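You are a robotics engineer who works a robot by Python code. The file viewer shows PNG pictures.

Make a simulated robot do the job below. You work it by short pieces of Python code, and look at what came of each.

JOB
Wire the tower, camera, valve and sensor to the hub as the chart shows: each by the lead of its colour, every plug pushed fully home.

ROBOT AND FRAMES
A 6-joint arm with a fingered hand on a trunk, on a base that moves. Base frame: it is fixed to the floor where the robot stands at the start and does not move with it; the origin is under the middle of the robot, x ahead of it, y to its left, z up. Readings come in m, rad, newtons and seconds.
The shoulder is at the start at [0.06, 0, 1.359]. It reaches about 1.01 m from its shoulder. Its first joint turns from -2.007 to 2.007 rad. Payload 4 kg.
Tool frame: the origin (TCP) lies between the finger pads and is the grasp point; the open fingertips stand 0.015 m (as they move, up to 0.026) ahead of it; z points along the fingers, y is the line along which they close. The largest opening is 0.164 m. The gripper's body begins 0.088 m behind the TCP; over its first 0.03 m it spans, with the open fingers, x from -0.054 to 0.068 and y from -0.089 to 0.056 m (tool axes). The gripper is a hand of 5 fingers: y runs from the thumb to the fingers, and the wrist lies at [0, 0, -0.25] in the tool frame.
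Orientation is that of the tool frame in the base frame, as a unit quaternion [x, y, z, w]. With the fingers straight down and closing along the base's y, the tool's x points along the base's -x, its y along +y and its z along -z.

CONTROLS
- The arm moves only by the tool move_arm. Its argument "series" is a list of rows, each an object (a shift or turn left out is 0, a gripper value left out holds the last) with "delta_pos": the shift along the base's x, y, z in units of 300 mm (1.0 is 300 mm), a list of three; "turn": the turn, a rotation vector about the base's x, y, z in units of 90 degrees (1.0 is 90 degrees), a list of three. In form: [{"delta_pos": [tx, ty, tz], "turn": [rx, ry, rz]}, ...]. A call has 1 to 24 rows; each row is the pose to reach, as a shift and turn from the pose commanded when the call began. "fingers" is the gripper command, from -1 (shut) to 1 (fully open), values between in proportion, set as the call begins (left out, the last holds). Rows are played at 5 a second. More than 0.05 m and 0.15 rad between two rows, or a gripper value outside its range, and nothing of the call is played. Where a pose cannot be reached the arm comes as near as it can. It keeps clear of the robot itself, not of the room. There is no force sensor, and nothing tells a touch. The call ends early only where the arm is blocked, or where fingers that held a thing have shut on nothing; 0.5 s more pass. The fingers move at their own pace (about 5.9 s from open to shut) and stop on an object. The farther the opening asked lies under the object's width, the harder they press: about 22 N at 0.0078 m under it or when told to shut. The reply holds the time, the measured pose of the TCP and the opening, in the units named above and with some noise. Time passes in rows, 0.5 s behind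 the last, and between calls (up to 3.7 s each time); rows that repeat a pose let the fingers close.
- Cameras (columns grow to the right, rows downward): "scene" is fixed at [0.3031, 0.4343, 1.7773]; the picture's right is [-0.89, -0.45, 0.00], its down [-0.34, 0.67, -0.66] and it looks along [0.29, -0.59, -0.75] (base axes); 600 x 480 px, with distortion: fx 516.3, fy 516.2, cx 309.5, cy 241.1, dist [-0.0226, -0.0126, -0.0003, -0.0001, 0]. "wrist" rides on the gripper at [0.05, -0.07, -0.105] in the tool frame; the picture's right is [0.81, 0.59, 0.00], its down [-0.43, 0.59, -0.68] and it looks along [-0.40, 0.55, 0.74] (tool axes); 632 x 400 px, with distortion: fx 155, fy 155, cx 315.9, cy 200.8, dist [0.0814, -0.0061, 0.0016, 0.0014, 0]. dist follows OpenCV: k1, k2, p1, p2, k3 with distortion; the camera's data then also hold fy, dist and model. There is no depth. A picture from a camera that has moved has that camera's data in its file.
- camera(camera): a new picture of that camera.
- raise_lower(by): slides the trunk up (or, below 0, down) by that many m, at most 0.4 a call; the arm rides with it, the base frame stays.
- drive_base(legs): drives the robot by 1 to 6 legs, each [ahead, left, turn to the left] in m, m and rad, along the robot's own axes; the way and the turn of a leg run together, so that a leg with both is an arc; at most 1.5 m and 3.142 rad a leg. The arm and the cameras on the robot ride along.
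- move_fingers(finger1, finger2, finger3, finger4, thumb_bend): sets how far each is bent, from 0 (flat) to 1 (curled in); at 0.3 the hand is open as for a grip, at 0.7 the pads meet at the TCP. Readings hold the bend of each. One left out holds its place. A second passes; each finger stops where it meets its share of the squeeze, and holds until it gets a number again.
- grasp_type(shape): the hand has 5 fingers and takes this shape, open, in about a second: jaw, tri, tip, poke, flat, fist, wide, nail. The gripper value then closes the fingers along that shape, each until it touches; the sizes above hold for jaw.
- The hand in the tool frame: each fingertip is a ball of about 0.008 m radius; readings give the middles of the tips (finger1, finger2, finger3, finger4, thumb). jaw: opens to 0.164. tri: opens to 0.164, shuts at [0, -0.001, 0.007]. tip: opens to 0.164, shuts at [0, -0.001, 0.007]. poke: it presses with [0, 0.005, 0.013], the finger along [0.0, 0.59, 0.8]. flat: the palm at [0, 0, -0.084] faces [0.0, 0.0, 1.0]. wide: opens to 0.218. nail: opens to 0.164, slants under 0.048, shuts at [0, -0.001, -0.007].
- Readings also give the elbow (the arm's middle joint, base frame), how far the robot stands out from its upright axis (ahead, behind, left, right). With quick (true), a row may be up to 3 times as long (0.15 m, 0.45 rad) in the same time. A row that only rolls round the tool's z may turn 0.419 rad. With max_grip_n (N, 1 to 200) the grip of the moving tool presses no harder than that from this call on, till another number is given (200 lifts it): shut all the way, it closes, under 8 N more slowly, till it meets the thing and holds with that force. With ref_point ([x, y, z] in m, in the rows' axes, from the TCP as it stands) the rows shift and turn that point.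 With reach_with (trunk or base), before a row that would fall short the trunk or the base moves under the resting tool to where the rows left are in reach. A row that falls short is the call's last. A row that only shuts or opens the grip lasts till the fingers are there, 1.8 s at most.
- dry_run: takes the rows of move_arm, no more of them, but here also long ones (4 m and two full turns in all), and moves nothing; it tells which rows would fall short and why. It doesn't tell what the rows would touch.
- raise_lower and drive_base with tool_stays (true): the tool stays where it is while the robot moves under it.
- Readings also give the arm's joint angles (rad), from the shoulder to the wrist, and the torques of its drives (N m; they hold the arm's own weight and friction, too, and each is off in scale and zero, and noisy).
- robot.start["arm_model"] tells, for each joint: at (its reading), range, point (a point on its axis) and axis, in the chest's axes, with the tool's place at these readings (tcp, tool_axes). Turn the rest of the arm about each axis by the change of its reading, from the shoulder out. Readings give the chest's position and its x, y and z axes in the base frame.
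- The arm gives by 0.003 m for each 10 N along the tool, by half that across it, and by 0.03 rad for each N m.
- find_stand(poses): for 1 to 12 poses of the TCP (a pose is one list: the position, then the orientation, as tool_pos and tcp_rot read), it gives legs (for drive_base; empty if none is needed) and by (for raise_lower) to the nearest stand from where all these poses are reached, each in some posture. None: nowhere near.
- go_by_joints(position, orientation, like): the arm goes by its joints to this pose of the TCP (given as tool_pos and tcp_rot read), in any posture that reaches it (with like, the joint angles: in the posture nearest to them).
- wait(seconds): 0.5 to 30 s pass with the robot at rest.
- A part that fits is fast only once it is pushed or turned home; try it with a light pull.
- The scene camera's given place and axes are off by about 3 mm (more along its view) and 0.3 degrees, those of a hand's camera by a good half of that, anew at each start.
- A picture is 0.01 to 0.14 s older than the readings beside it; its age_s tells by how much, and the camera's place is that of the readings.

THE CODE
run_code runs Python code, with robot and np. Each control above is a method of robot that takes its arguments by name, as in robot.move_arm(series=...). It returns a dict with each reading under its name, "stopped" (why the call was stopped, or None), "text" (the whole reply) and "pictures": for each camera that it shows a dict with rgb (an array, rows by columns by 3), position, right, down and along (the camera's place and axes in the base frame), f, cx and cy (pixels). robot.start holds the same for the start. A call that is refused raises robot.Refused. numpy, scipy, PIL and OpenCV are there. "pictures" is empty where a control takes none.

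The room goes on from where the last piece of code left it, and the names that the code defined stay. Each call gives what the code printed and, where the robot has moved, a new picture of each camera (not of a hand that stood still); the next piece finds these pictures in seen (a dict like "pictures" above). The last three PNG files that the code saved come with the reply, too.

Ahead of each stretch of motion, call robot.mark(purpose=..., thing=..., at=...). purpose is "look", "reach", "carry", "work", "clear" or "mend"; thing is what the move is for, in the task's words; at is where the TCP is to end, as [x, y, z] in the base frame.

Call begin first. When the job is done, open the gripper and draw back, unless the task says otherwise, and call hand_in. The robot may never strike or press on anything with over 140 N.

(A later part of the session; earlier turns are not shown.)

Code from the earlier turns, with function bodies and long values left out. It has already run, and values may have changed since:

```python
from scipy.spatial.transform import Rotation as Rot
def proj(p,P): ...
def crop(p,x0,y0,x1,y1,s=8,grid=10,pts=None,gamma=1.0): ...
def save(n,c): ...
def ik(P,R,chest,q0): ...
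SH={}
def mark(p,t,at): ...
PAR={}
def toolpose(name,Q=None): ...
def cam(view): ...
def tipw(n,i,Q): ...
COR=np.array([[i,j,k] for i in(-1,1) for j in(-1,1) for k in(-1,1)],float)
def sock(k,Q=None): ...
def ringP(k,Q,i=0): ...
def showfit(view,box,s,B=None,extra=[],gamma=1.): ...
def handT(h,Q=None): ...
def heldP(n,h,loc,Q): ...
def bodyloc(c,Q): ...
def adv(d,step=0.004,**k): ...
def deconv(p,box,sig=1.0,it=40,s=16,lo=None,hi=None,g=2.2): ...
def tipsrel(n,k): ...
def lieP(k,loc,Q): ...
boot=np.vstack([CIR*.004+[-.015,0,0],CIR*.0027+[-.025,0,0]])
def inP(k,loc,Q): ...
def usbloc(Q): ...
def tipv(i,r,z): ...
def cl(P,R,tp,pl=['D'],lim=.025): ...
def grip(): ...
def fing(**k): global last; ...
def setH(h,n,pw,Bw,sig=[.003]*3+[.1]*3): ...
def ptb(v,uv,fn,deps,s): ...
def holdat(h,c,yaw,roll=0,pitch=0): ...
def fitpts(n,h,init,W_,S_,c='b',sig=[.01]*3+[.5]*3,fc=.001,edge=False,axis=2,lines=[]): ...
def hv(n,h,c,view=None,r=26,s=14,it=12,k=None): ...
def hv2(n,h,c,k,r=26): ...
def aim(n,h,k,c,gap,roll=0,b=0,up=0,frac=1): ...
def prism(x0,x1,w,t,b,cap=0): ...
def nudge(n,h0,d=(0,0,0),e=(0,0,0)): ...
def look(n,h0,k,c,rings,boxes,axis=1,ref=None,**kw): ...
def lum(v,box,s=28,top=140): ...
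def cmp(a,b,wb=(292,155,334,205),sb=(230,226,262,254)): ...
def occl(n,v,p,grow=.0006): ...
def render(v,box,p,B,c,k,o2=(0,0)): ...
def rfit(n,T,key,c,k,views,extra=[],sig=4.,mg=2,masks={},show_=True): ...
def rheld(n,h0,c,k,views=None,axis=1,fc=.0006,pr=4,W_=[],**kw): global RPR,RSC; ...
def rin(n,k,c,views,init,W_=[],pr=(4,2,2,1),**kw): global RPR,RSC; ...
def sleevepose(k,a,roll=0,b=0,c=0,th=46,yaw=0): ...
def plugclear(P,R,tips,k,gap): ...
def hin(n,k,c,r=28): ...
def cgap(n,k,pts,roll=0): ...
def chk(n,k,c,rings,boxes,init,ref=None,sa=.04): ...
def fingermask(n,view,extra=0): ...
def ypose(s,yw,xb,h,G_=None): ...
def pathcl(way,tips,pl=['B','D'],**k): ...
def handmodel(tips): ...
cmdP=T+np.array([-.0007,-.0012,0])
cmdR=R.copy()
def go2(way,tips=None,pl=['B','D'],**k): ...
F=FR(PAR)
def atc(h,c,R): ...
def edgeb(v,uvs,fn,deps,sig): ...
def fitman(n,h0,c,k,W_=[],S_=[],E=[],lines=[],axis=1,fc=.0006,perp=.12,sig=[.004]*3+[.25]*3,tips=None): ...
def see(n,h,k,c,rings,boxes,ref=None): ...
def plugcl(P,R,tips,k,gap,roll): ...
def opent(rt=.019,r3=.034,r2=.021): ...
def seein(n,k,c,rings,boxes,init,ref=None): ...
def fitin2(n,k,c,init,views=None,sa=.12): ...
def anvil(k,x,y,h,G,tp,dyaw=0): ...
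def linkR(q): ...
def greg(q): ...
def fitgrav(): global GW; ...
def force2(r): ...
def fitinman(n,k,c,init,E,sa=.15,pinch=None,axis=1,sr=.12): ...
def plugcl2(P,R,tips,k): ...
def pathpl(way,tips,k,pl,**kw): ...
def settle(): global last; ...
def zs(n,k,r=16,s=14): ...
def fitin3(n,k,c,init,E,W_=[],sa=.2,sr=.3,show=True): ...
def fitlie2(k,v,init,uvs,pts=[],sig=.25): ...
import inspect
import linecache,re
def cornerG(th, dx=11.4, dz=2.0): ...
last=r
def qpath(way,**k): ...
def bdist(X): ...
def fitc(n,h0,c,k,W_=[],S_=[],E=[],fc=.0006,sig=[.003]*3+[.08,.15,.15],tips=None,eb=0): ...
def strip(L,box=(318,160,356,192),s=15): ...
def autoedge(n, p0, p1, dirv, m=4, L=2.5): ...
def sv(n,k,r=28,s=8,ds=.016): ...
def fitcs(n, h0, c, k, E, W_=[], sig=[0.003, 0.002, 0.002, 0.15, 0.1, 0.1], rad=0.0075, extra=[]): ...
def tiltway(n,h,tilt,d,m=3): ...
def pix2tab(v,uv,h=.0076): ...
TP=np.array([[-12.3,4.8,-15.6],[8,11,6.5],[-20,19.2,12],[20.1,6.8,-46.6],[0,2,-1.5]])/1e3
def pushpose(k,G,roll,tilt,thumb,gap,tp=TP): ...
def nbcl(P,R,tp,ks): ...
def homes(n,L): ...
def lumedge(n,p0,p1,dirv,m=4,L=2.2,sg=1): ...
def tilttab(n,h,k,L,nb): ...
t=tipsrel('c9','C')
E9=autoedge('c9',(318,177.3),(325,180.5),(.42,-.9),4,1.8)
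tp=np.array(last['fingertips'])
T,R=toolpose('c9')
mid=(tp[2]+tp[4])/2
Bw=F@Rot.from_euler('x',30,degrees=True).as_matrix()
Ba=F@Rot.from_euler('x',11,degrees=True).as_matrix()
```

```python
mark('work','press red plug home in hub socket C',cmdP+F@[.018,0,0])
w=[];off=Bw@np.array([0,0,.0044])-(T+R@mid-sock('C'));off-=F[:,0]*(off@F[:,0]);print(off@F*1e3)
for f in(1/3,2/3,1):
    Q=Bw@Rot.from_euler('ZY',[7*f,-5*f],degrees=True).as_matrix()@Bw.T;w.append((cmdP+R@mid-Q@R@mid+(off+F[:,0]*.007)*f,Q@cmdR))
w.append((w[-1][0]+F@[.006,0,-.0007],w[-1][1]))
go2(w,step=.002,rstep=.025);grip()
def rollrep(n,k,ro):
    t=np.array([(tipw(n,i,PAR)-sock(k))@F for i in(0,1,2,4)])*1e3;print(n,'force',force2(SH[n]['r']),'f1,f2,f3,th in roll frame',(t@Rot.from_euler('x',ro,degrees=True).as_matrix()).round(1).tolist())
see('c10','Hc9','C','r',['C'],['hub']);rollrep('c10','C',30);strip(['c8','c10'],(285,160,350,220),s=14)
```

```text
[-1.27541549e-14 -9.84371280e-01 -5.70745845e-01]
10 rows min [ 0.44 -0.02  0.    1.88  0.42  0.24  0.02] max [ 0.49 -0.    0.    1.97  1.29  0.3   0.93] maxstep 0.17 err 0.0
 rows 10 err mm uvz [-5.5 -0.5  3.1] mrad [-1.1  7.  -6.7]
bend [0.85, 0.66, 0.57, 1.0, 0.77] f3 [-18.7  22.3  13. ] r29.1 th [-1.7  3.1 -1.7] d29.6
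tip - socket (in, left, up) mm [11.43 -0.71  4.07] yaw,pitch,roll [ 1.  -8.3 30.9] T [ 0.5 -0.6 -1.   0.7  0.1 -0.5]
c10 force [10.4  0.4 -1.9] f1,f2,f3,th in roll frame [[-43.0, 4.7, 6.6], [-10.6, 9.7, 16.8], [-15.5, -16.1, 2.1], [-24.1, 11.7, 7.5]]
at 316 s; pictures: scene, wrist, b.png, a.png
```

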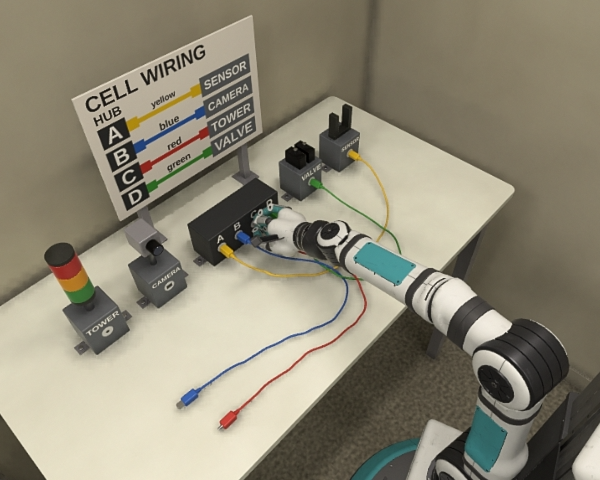

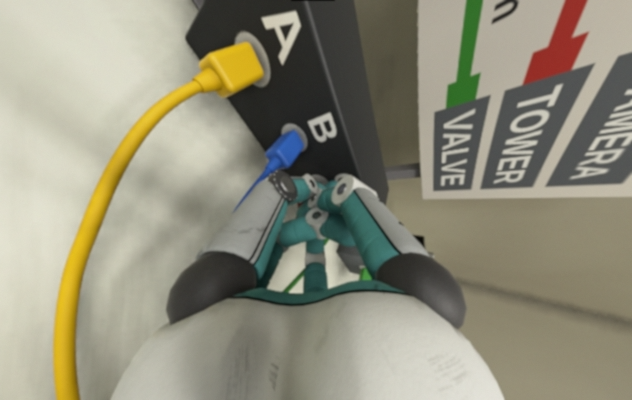

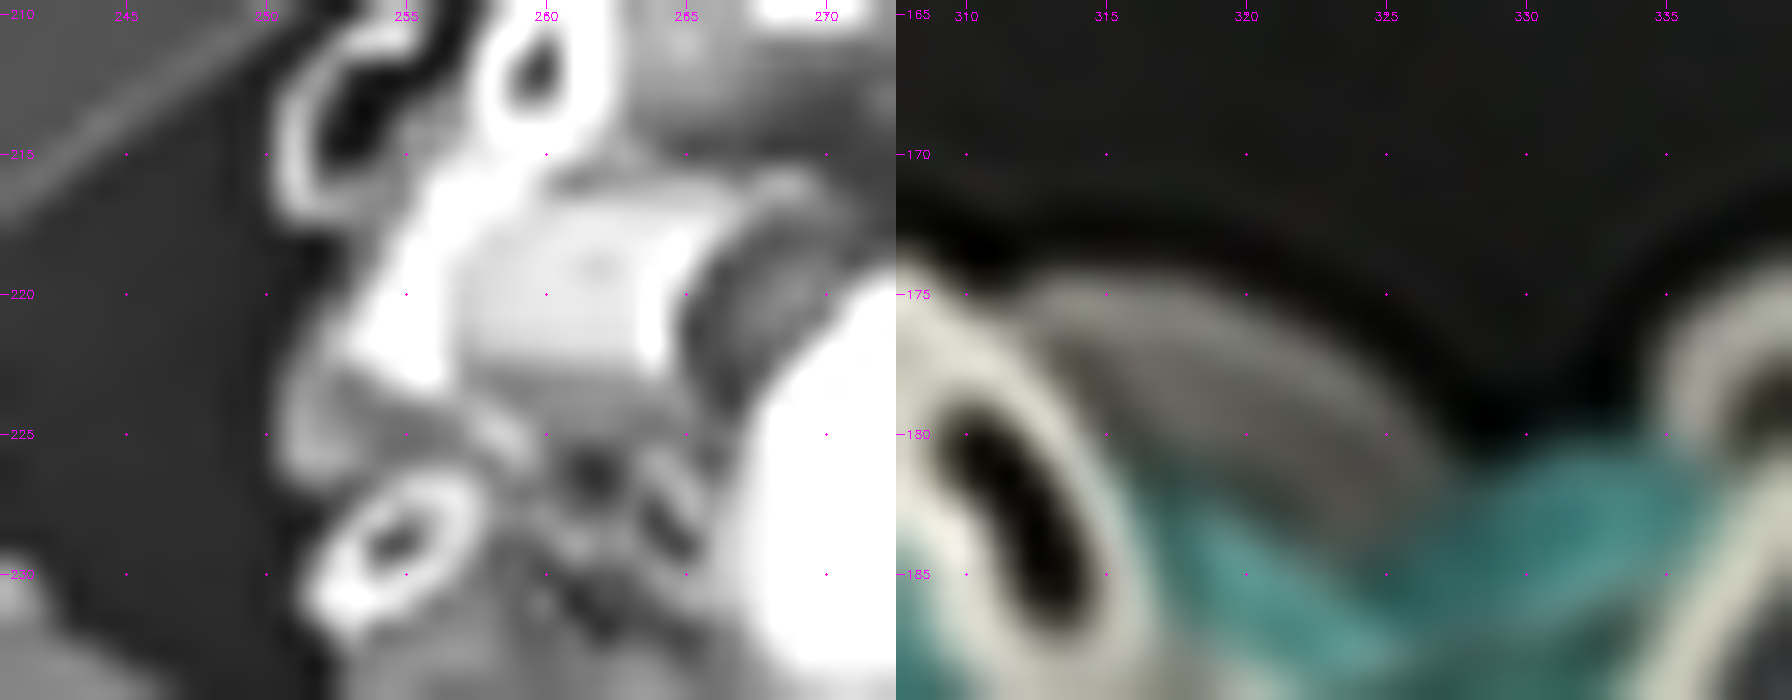

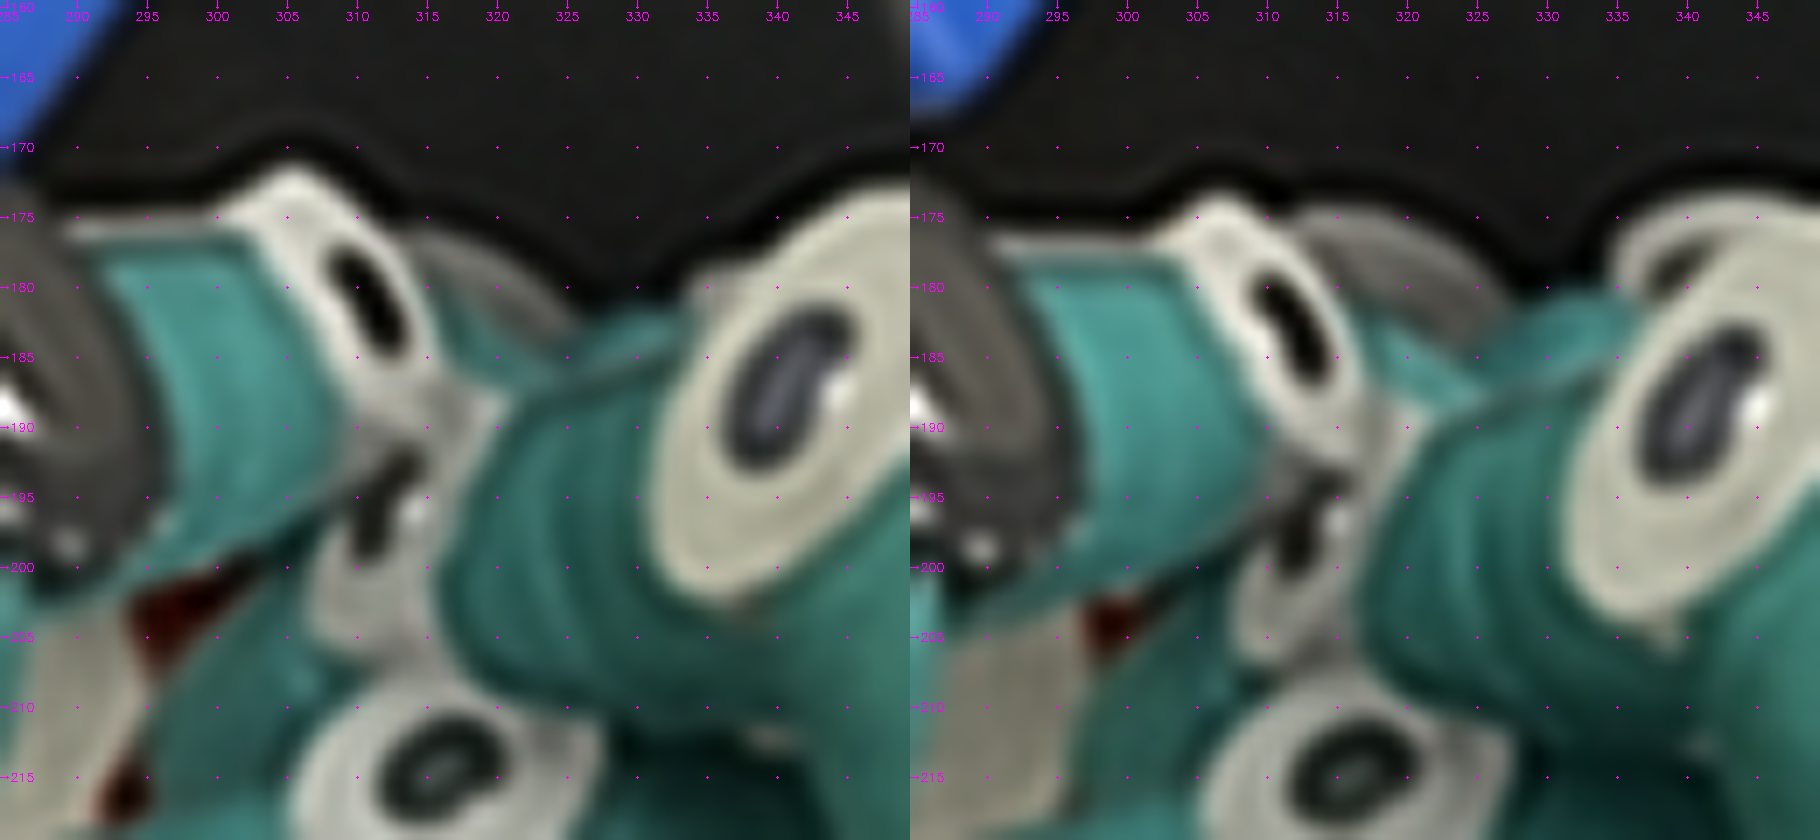

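```python
T,R=toolpose('c9');a_,B_=handT('Hc9');setH('Hx','c10',T+R@a_,R@B_)
fitcs('c10','Hx','r','C',[('','body',[(296.6,203.3),(297.3,206)],.4)],sig=[.003,.002,.002,.1,.1,.1],extra=[0])
print('rear centre',((heldP('c10','Hc10',np.array([-.015,0,0]),PAR)-sock('C'))@F*1e3).round(1));print(cl(*toolpose('c10'),np.array(last['fingertips']),[]),np.array(last['fingertips'])[:2]*1e3)
```

```text
sd [0.5 0.6 0.4] [5.2 1.1 1.7] res [[0.7, -0.6], [-0.9, -1.8, 0.5, -0.1, 0.1]] 
 tips in plug f1,f2,f3,th [[-22.6, 8.4, 6.1], [10.1, 11.7, 16.1], [3.3, -14.6, 3.1], [-3.3, 14.0, 6.6]]
tip - socket (in, left, up) mm [5.07 0.15 0.12] yaw,pitch,roll [ 3.5 -2.2 33.8] T [ 0.5 -0.6 -1.   0.7  0.1 -0.5]
rear centre [-34.8  -2.3  -1.4]
{'hub': (3.4, 'f2')} [[-14.3   5.7 -17.2]
 [  9.   12.    7.2]]
at 316 s; pictures: none, as the robot has not moved
```

```python
go2([(cmdP+F@[.0015,.0018,.0006],cmdR),(cmdP+F@[.0085,.0019,-.0002],cmdR)],step=.002);grip()
see('c11','Hc10','C','r',['C'],['hub']);rollrep('c11','C',30);strip(['c10','c11'],(285,160,350,220),s=14);print(cl(*toolpose('c11'),np.array(last['fingertips']),[]),np.array(last['fingertips'])[:2]*1e3)
```

```text
5 rows min [ 0.47 -0.02  0.    1.92  1.22  0.23  0.04] max [0.48 0.02 0.   1.96 1.27 0.23 0.09] maxstep 0.05 err 0.0
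 rows 5 err mm uvz [-8.4 -3.2  3.2] mrad [-0.4  2.4 -8.1]
bend [0.85, 0.68, 0.58, 1.0, 0.76] f3 [-18.7  22.3  13. ] r29.1 th [ 0.5  2.3 -1.8] d31.4
tip - socket (in, left, up) mm [10.45 -0.02  1.75] yaw,pitch,roll [ 3.4 -2.3 33.8] T [ 0.4  0.2  0.6  0.2 -0.3 -0.3]
c11 force [18.   2.1 -3.9] f1,f2,f3,th in roll frame [[-38.2, 7.3, 8.5], [-7.3, 9.9, 17.1], [-10.2, -15.4, 3.5], [-18.0, 14.3, 9.9]]
{'hub': (-0.2, 'f2')} [[-13.    4.5 -18.3]
 [  7.1  11.4   5.9]]
at 317 s; pictures: scene, wrist, b.png, a.png
```

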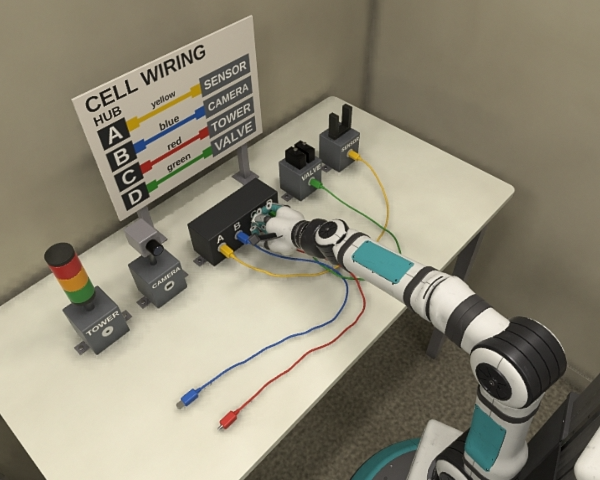

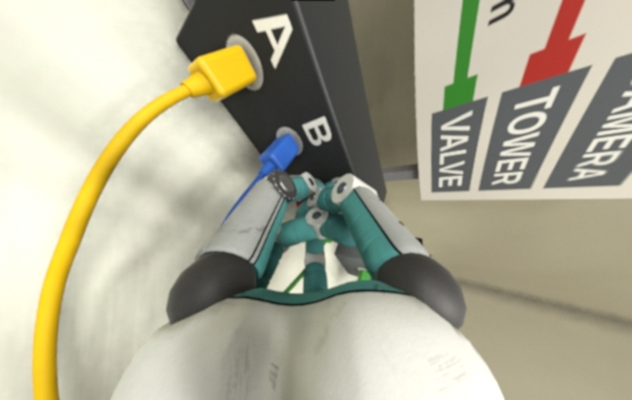

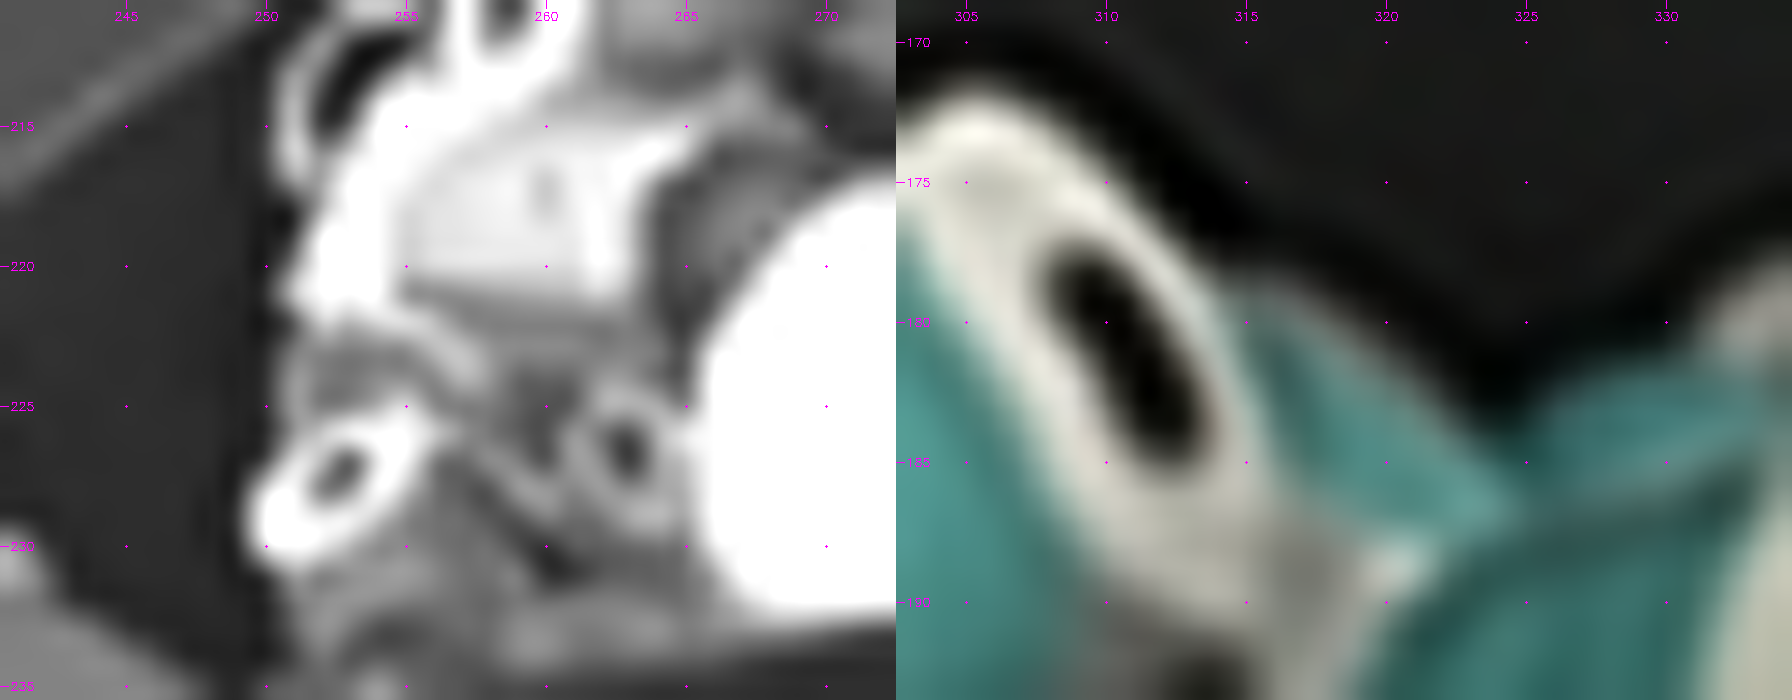

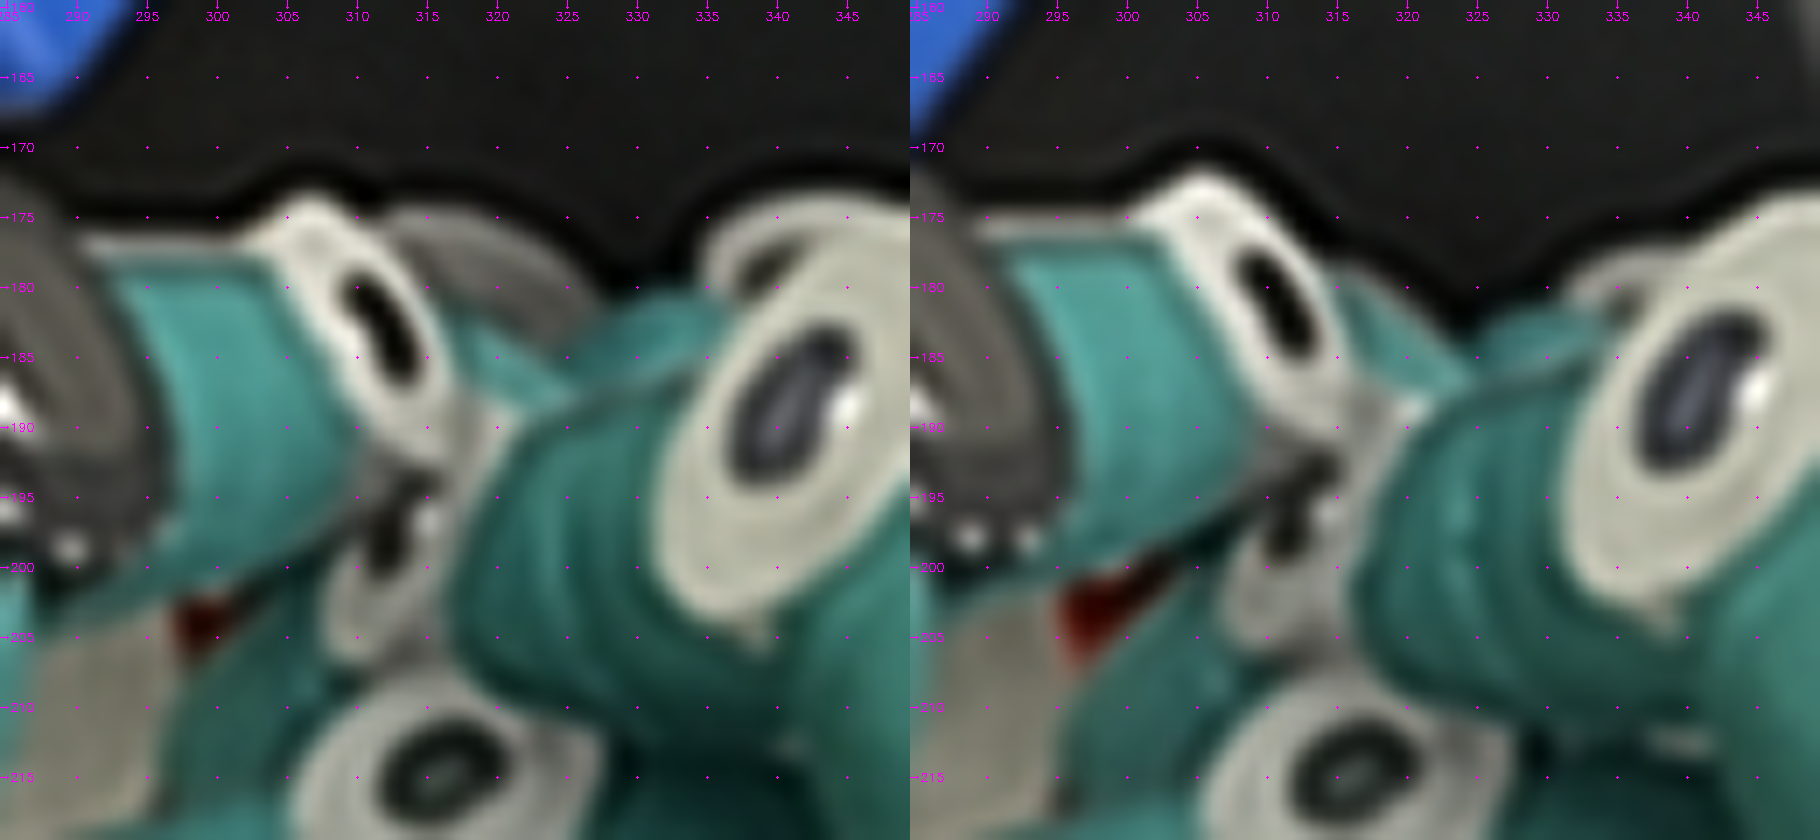

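```python
fitcs('c11','Hc10','r','C',[('','body',[(295.0,203),(295.6,206)],.4)],sig=[.003,.002,.002,.1,.1,.1],extra=[0])
mark('work','light pull on the red plug in hub socket C',cmdP+F@[-.019,0,0])
adv([-.019,-.002,.0005],step=.004,quiet=True);grip()
see('c12','Hc11','C','r',['C'],['hub']);rollrep('c12','C',30);strip(['c9','c12'],(285,160,350,220),s=14)
```

```text
sd [0.5 0.6 0.5] [4.  1.1 1.7] res [[0.3, -0.3], [-0.0, 0.4, 0.0, 0.1, 0.1]] 
 tips in plug f1,f2,f3,th [[-22.3, 8.2, 7.6], [8.5, 10.4, 16.7], [5.4, -15.1, 3.5], [-2.0, 14.9, 9.3]]
tip - socket (in, left, up) mm [9.06 0.09 0.01] yaw,pitch,roll [ 1.4  0.3 30.9] T [ 0.4  0.2  0.6  0.2 -0.3 -0.3]
 rows 5 err mm uvz [ 1.3 -1.   0.5] mrad [-1.5  0.9 -6.2]
bend [0.84, 0.67, 0.58, 1.0, 0.76] f3 [-16.2  22.8  13.3] r28.0 th [ 0.   2.  -1.3] d30.1
tip - socket (in, left, up) mm [ 0.44  0.55 -2.36] yaw,pitch,roll [ 1.6  0.2 30.9] T [ 1.1  0.1  0.4  0.5 -0.3 -0.2]
c12 force [-5.2 -1.2 -1.5] f1,f2,f3,th in roll frame [[-43.7, 5.6, 5.7], [-13.1, 9.6, 16.0], [-17.4, -15.2, 3.2], [-26.5, 13.3, 7.0]]
at 318 s; pictures: scene, wrist, b.png, a.png
```

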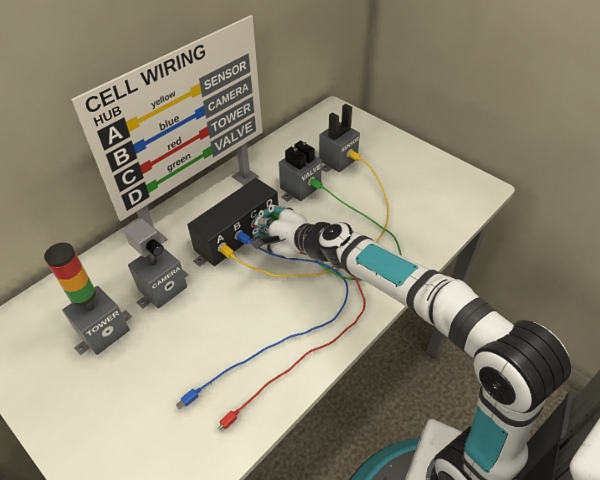

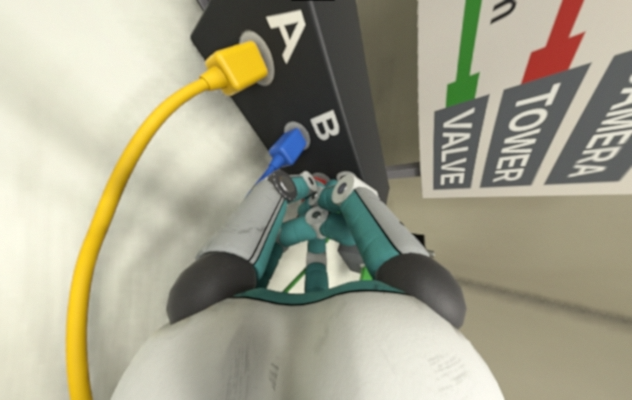

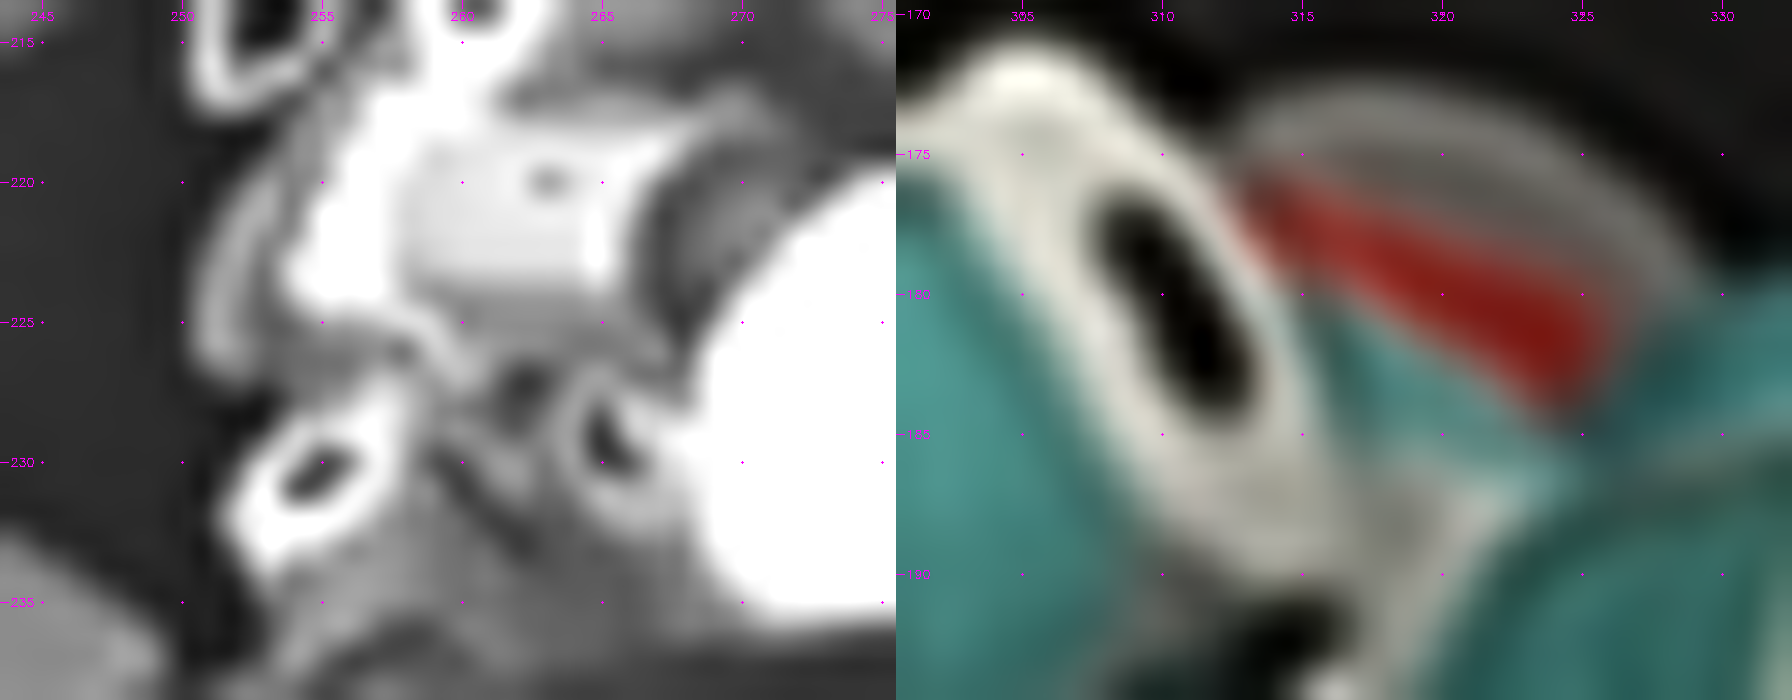

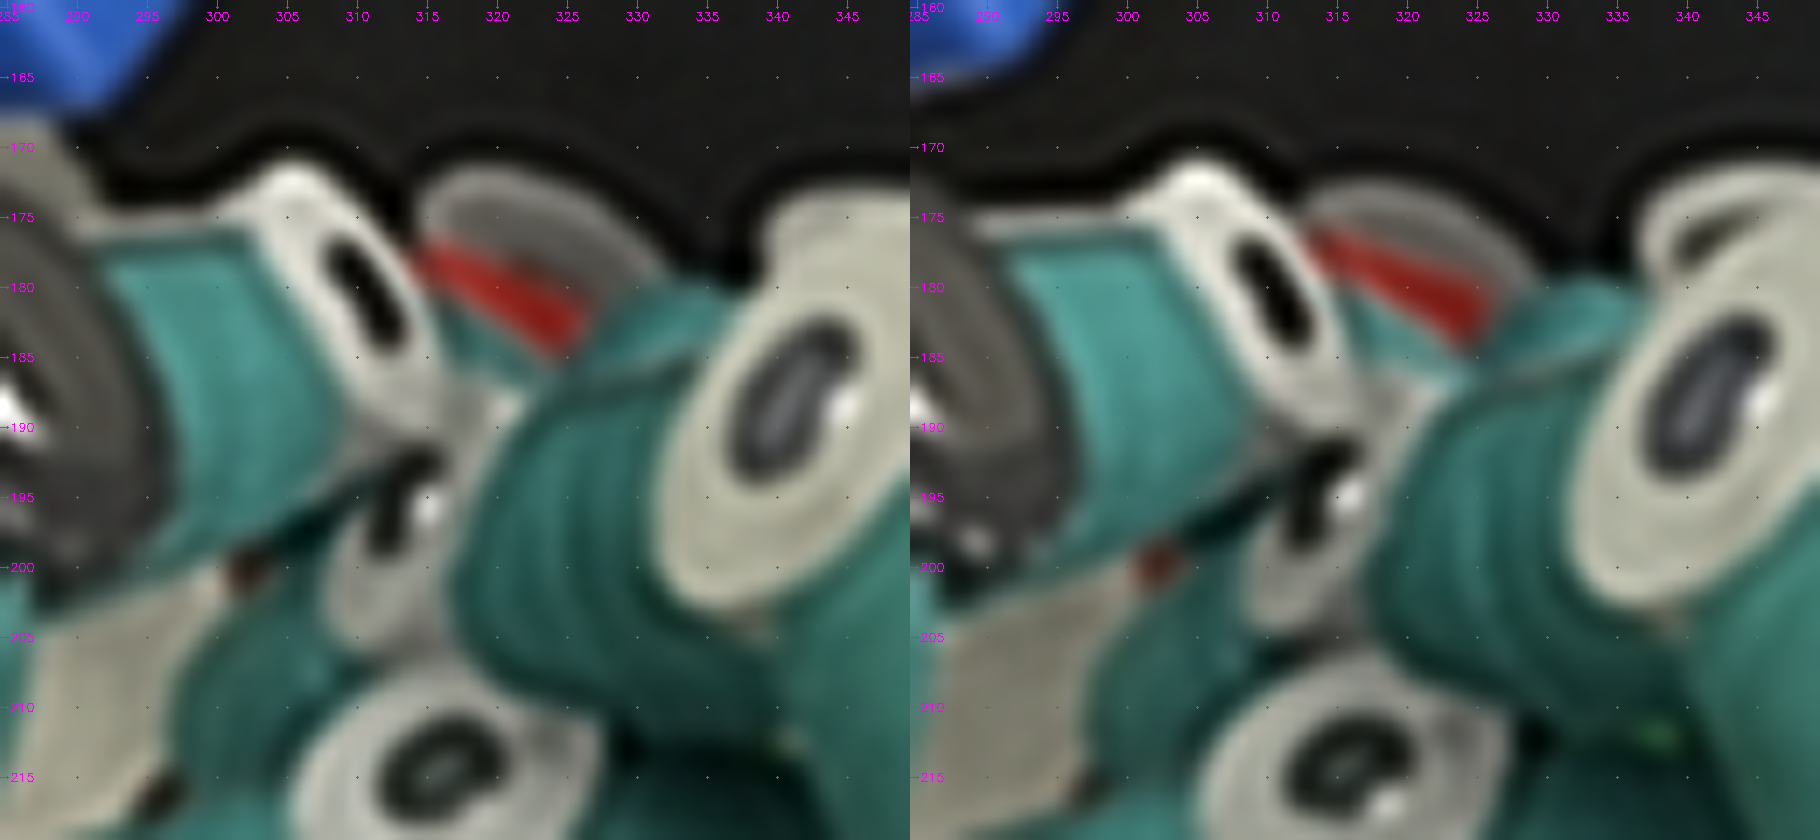

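```python
E12=autoedge('c12',(317,176.6),(324,179),(.33,-.94),4,1.8)
fitcs('c12','Hc9','r','C',[('','body',E12+[(300.5,199.7)],.4)],sig=[.005,.003,.003,.1,.15,.15])
o=[]
for k,c,ro in(('A','y',10),('B','b',0)):
    for n in('c4','c12'):
        fitin2(n,k,c,[1.5,0,0,ro],[n],.05)
    x,y=proj(cam('c4'),inP(k,np.array([.005,0,0]),PAR))[0].astype(int)
    o.append(np.hstack([deconv(SH['c4'],(x-35,y-35,x+35,y+35),s=9,it=12),showfit('c4',(x-35,y-35,x+35,y+35),9,[],[inP(k,q,PAR) for q in(bodyloc(c,PAR),boot)]+[ringP(k,PAR)],gamma=.8)]))
save('/tmp/a.png',np.vstack(o))
save('/tmp/b.png',np.hstack([crop(SH[n],170,380,206,416,22,5) for n in('c6_s','c12_s')]))
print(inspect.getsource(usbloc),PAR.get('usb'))
```

```text
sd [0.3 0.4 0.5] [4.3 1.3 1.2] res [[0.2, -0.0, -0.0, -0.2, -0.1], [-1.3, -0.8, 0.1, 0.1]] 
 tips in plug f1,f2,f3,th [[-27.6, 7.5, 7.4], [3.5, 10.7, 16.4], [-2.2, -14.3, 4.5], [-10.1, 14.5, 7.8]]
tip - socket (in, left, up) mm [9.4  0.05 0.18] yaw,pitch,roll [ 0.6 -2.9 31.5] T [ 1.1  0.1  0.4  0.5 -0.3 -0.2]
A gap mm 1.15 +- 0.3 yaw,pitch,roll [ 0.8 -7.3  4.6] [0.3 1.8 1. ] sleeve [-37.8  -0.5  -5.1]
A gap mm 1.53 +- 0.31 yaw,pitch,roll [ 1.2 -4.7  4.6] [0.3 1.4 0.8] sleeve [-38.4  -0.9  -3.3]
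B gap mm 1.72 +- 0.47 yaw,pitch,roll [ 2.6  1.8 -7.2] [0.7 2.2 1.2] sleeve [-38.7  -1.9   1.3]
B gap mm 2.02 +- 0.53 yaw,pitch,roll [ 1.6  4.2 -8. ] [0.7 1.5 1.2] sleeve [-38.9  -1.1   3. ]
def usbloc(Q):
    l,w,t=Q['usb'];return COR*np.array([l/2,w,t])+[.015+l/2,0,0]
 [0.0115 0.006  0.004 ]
at 318 s; pictures: a.png, b.png
```

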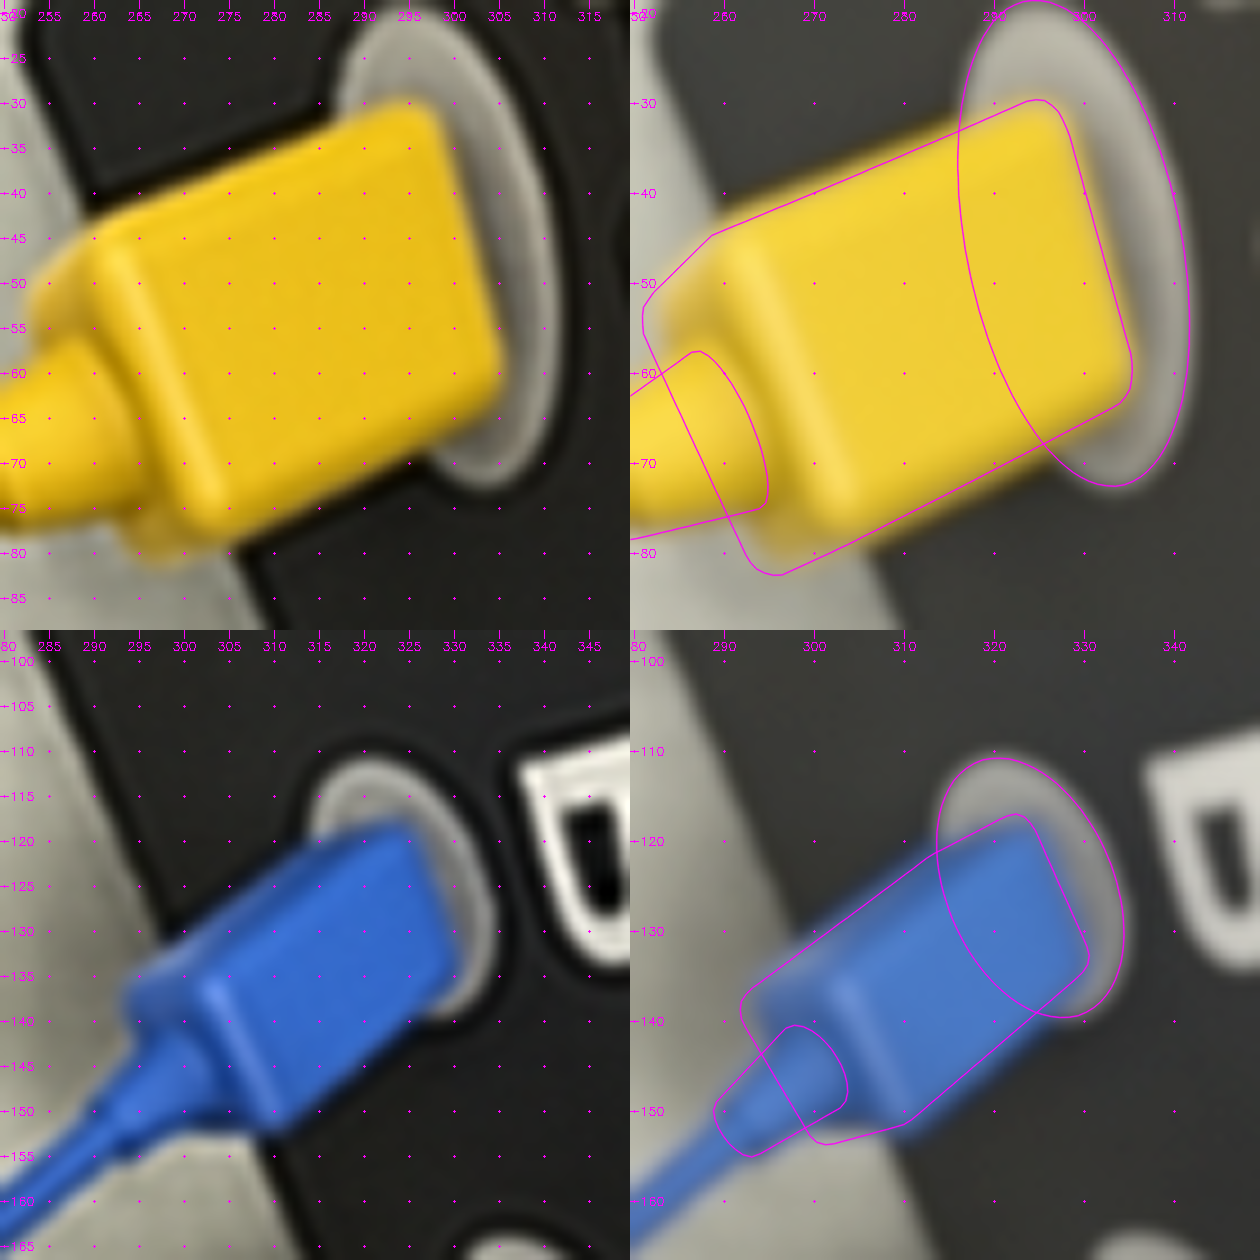

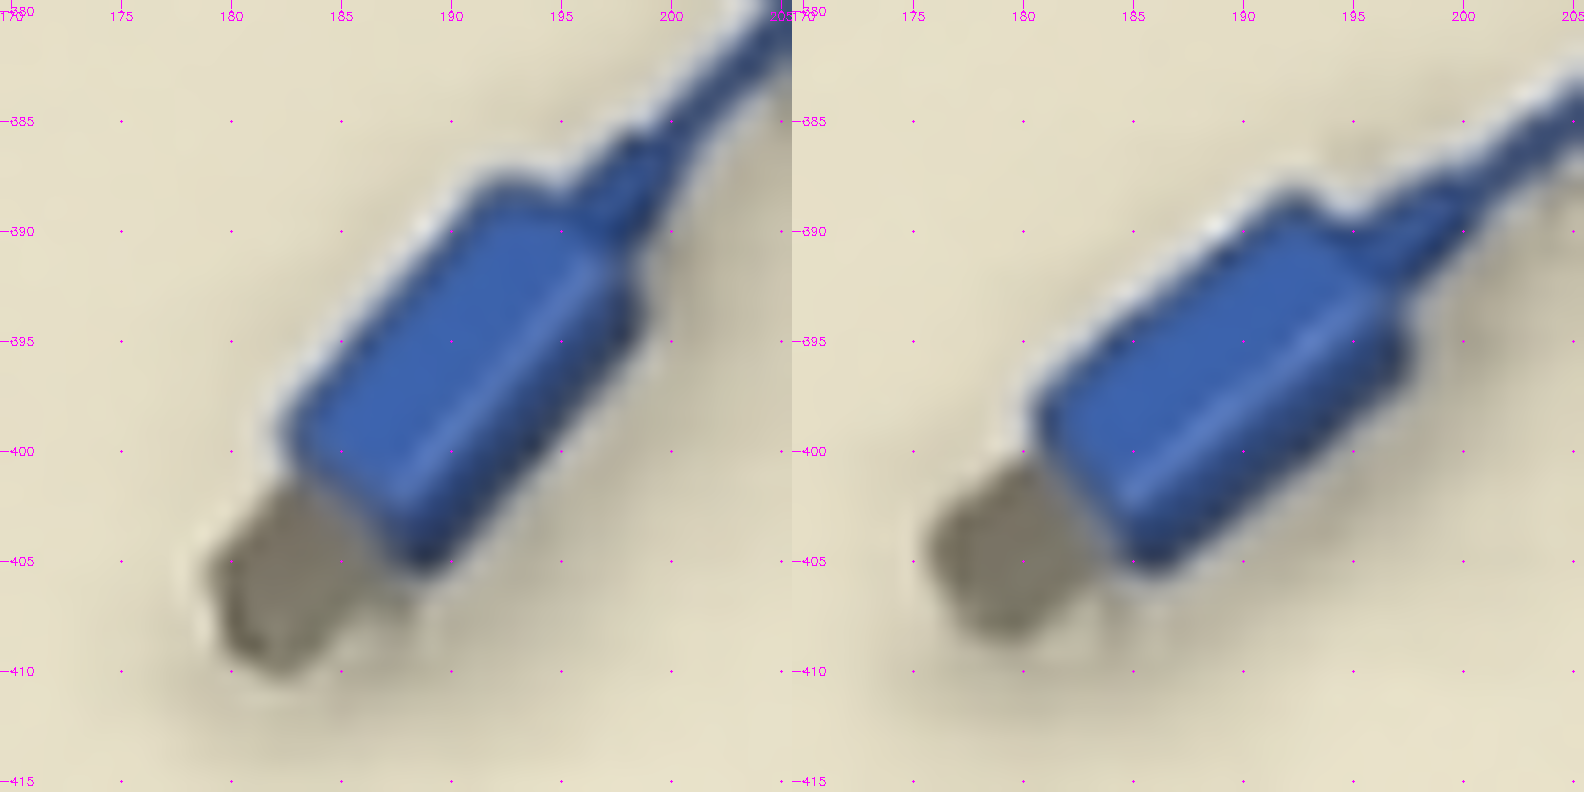

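```python
v='c12_s'
Eb=lumedge(v,(183,395.3),(190,389.6),(-.62,-.78),4,1.5)+lumedge(v,(188.5,404.8),(195.5,398.9),(.62,.78),4,1.5)+[(194,388.8),(197.6,394),(180.6,399.7),(184.3,404.9)]
fitlie2('bL',v,[*pix2tab(v,(189,397))[:2],np.radians(88),0,0],Eb)
def blade(up): l,w_,t_=PAR['usb'];return COR*np.array([l/2,t_ if up else w_,w_ if up else t_])+[.015+l/2,0,0]
save('/tmp/a.png',np.hstack([showfit(v,(170,380,206,416),20,[],[lieP('bL',q,PAR) for q in(bodyloc('b',PAR),blade(up),boot)],gamma=1) for up in(0,1)]))
save('/tmp/b.png',np.hstack([deconv(SH['a11'],(412,112,460,160),s=16,it=20),deconv(SH['a10'],(386,96,434,144),s=16,it=20)]))
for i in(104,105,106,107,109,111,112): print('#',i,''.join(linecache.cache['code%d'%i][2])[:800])
```

```text
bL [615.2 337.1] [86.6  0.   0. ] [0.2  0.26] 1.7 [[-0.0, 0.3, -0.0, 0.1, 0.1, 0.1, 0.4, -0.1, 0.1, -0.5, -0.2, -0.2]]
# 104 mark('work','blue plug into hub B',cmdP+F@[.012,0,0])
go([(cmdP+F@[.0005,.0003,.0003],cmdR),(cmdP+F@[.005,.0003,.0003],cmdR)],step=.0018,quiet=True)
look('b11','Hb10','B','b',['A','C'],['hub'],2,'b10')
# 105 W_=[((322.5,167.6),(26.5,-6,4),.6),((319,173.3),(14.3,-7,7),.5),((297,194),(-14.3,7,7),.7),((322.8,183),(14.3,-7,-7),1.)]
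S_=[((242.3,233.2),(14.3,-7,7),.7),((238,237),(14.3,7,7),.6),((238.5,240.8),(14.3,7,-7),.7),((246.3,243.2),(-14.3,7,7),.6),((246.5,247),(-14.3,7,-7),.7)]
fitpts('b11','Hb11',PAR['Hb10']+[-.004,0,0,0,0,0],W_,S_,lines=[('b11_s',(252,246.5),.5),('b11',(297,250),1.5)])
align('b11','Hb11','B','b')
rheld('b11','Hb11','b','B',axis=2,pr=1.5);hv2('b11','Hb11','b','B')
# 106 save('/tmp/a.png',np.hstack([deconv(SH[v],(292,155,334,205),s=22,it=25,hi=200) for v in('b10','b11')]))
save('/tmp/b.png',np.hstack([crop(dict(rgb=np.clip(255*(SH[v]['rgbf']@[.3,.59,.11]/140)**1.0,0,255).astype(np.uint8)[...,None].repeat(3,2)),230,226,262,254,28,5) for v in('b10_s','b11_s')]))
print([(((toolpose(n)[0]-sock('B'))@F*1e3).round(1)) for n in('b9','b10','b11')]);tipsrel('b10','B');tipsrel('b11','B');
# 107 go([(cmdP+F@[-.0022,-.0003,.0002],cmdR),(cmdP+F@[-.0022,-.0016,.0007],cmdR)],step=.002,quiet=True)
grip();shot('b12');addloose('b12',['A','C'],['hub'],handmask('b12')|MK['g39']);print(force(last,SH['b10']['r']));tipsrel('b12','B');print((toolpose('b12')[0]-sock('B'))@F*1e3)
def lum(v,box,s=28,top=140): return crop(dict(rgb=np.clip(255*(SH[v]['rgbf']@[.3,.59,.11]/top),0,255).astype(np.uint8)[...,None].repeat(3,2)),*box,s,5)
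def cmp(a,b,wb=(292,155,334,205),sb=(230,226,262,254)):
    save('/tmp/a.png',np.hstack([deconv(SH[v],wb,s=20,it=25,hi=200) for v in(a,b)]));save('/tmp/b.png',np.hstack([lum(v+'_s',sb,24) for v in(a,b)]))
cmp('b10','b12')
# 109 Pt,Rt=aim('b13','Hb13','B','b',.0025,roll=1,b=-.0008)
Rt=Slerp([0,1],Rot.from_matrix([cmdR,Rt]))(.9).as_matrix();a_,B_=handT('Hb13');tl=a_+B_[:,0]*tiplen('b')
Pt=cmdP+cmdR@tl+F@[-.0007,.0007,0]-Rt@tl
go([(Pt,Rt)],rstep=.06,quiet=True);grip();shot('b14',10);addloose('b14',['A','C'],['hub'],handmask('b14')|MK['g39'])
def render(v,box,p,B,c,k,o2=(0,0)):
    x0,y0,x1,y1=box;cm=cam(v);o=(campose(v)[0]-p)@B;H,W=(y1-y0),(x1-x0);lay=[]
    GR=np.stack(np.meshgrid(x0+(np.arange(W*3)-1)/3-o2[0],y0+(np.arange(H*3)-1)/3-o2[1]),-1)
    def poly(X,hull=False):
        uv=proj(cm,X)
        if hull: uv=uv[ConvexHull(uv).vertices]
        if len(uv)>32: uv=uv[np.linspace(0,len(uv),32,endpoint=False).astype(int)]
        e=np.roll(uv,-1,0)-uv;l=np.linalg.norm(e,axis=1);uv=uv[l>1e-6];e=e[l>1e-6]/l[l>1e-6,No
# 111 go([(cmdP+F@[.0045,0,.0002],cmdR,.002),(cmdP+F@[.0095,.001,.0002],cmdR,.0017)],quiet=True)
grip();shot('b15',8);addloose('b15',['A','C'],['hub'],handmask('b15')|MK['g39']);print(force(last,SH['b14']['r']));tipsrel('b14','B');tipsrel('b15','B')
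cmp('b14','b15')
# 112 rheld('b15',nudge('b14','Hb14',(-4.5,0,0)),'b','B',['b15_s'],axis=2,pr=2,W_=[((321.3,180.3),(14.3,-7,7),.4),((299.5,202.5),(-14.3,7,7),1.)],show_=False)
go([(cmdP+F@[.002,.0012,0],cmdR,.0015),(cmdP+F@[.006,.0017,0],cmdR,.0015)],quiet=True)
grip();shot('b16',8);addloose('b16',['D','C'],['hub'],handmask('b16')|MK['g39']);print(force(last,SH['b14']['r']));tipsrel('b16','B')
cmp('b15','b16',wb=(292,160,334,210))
at 318 s; pictures: a.png, b.png
```

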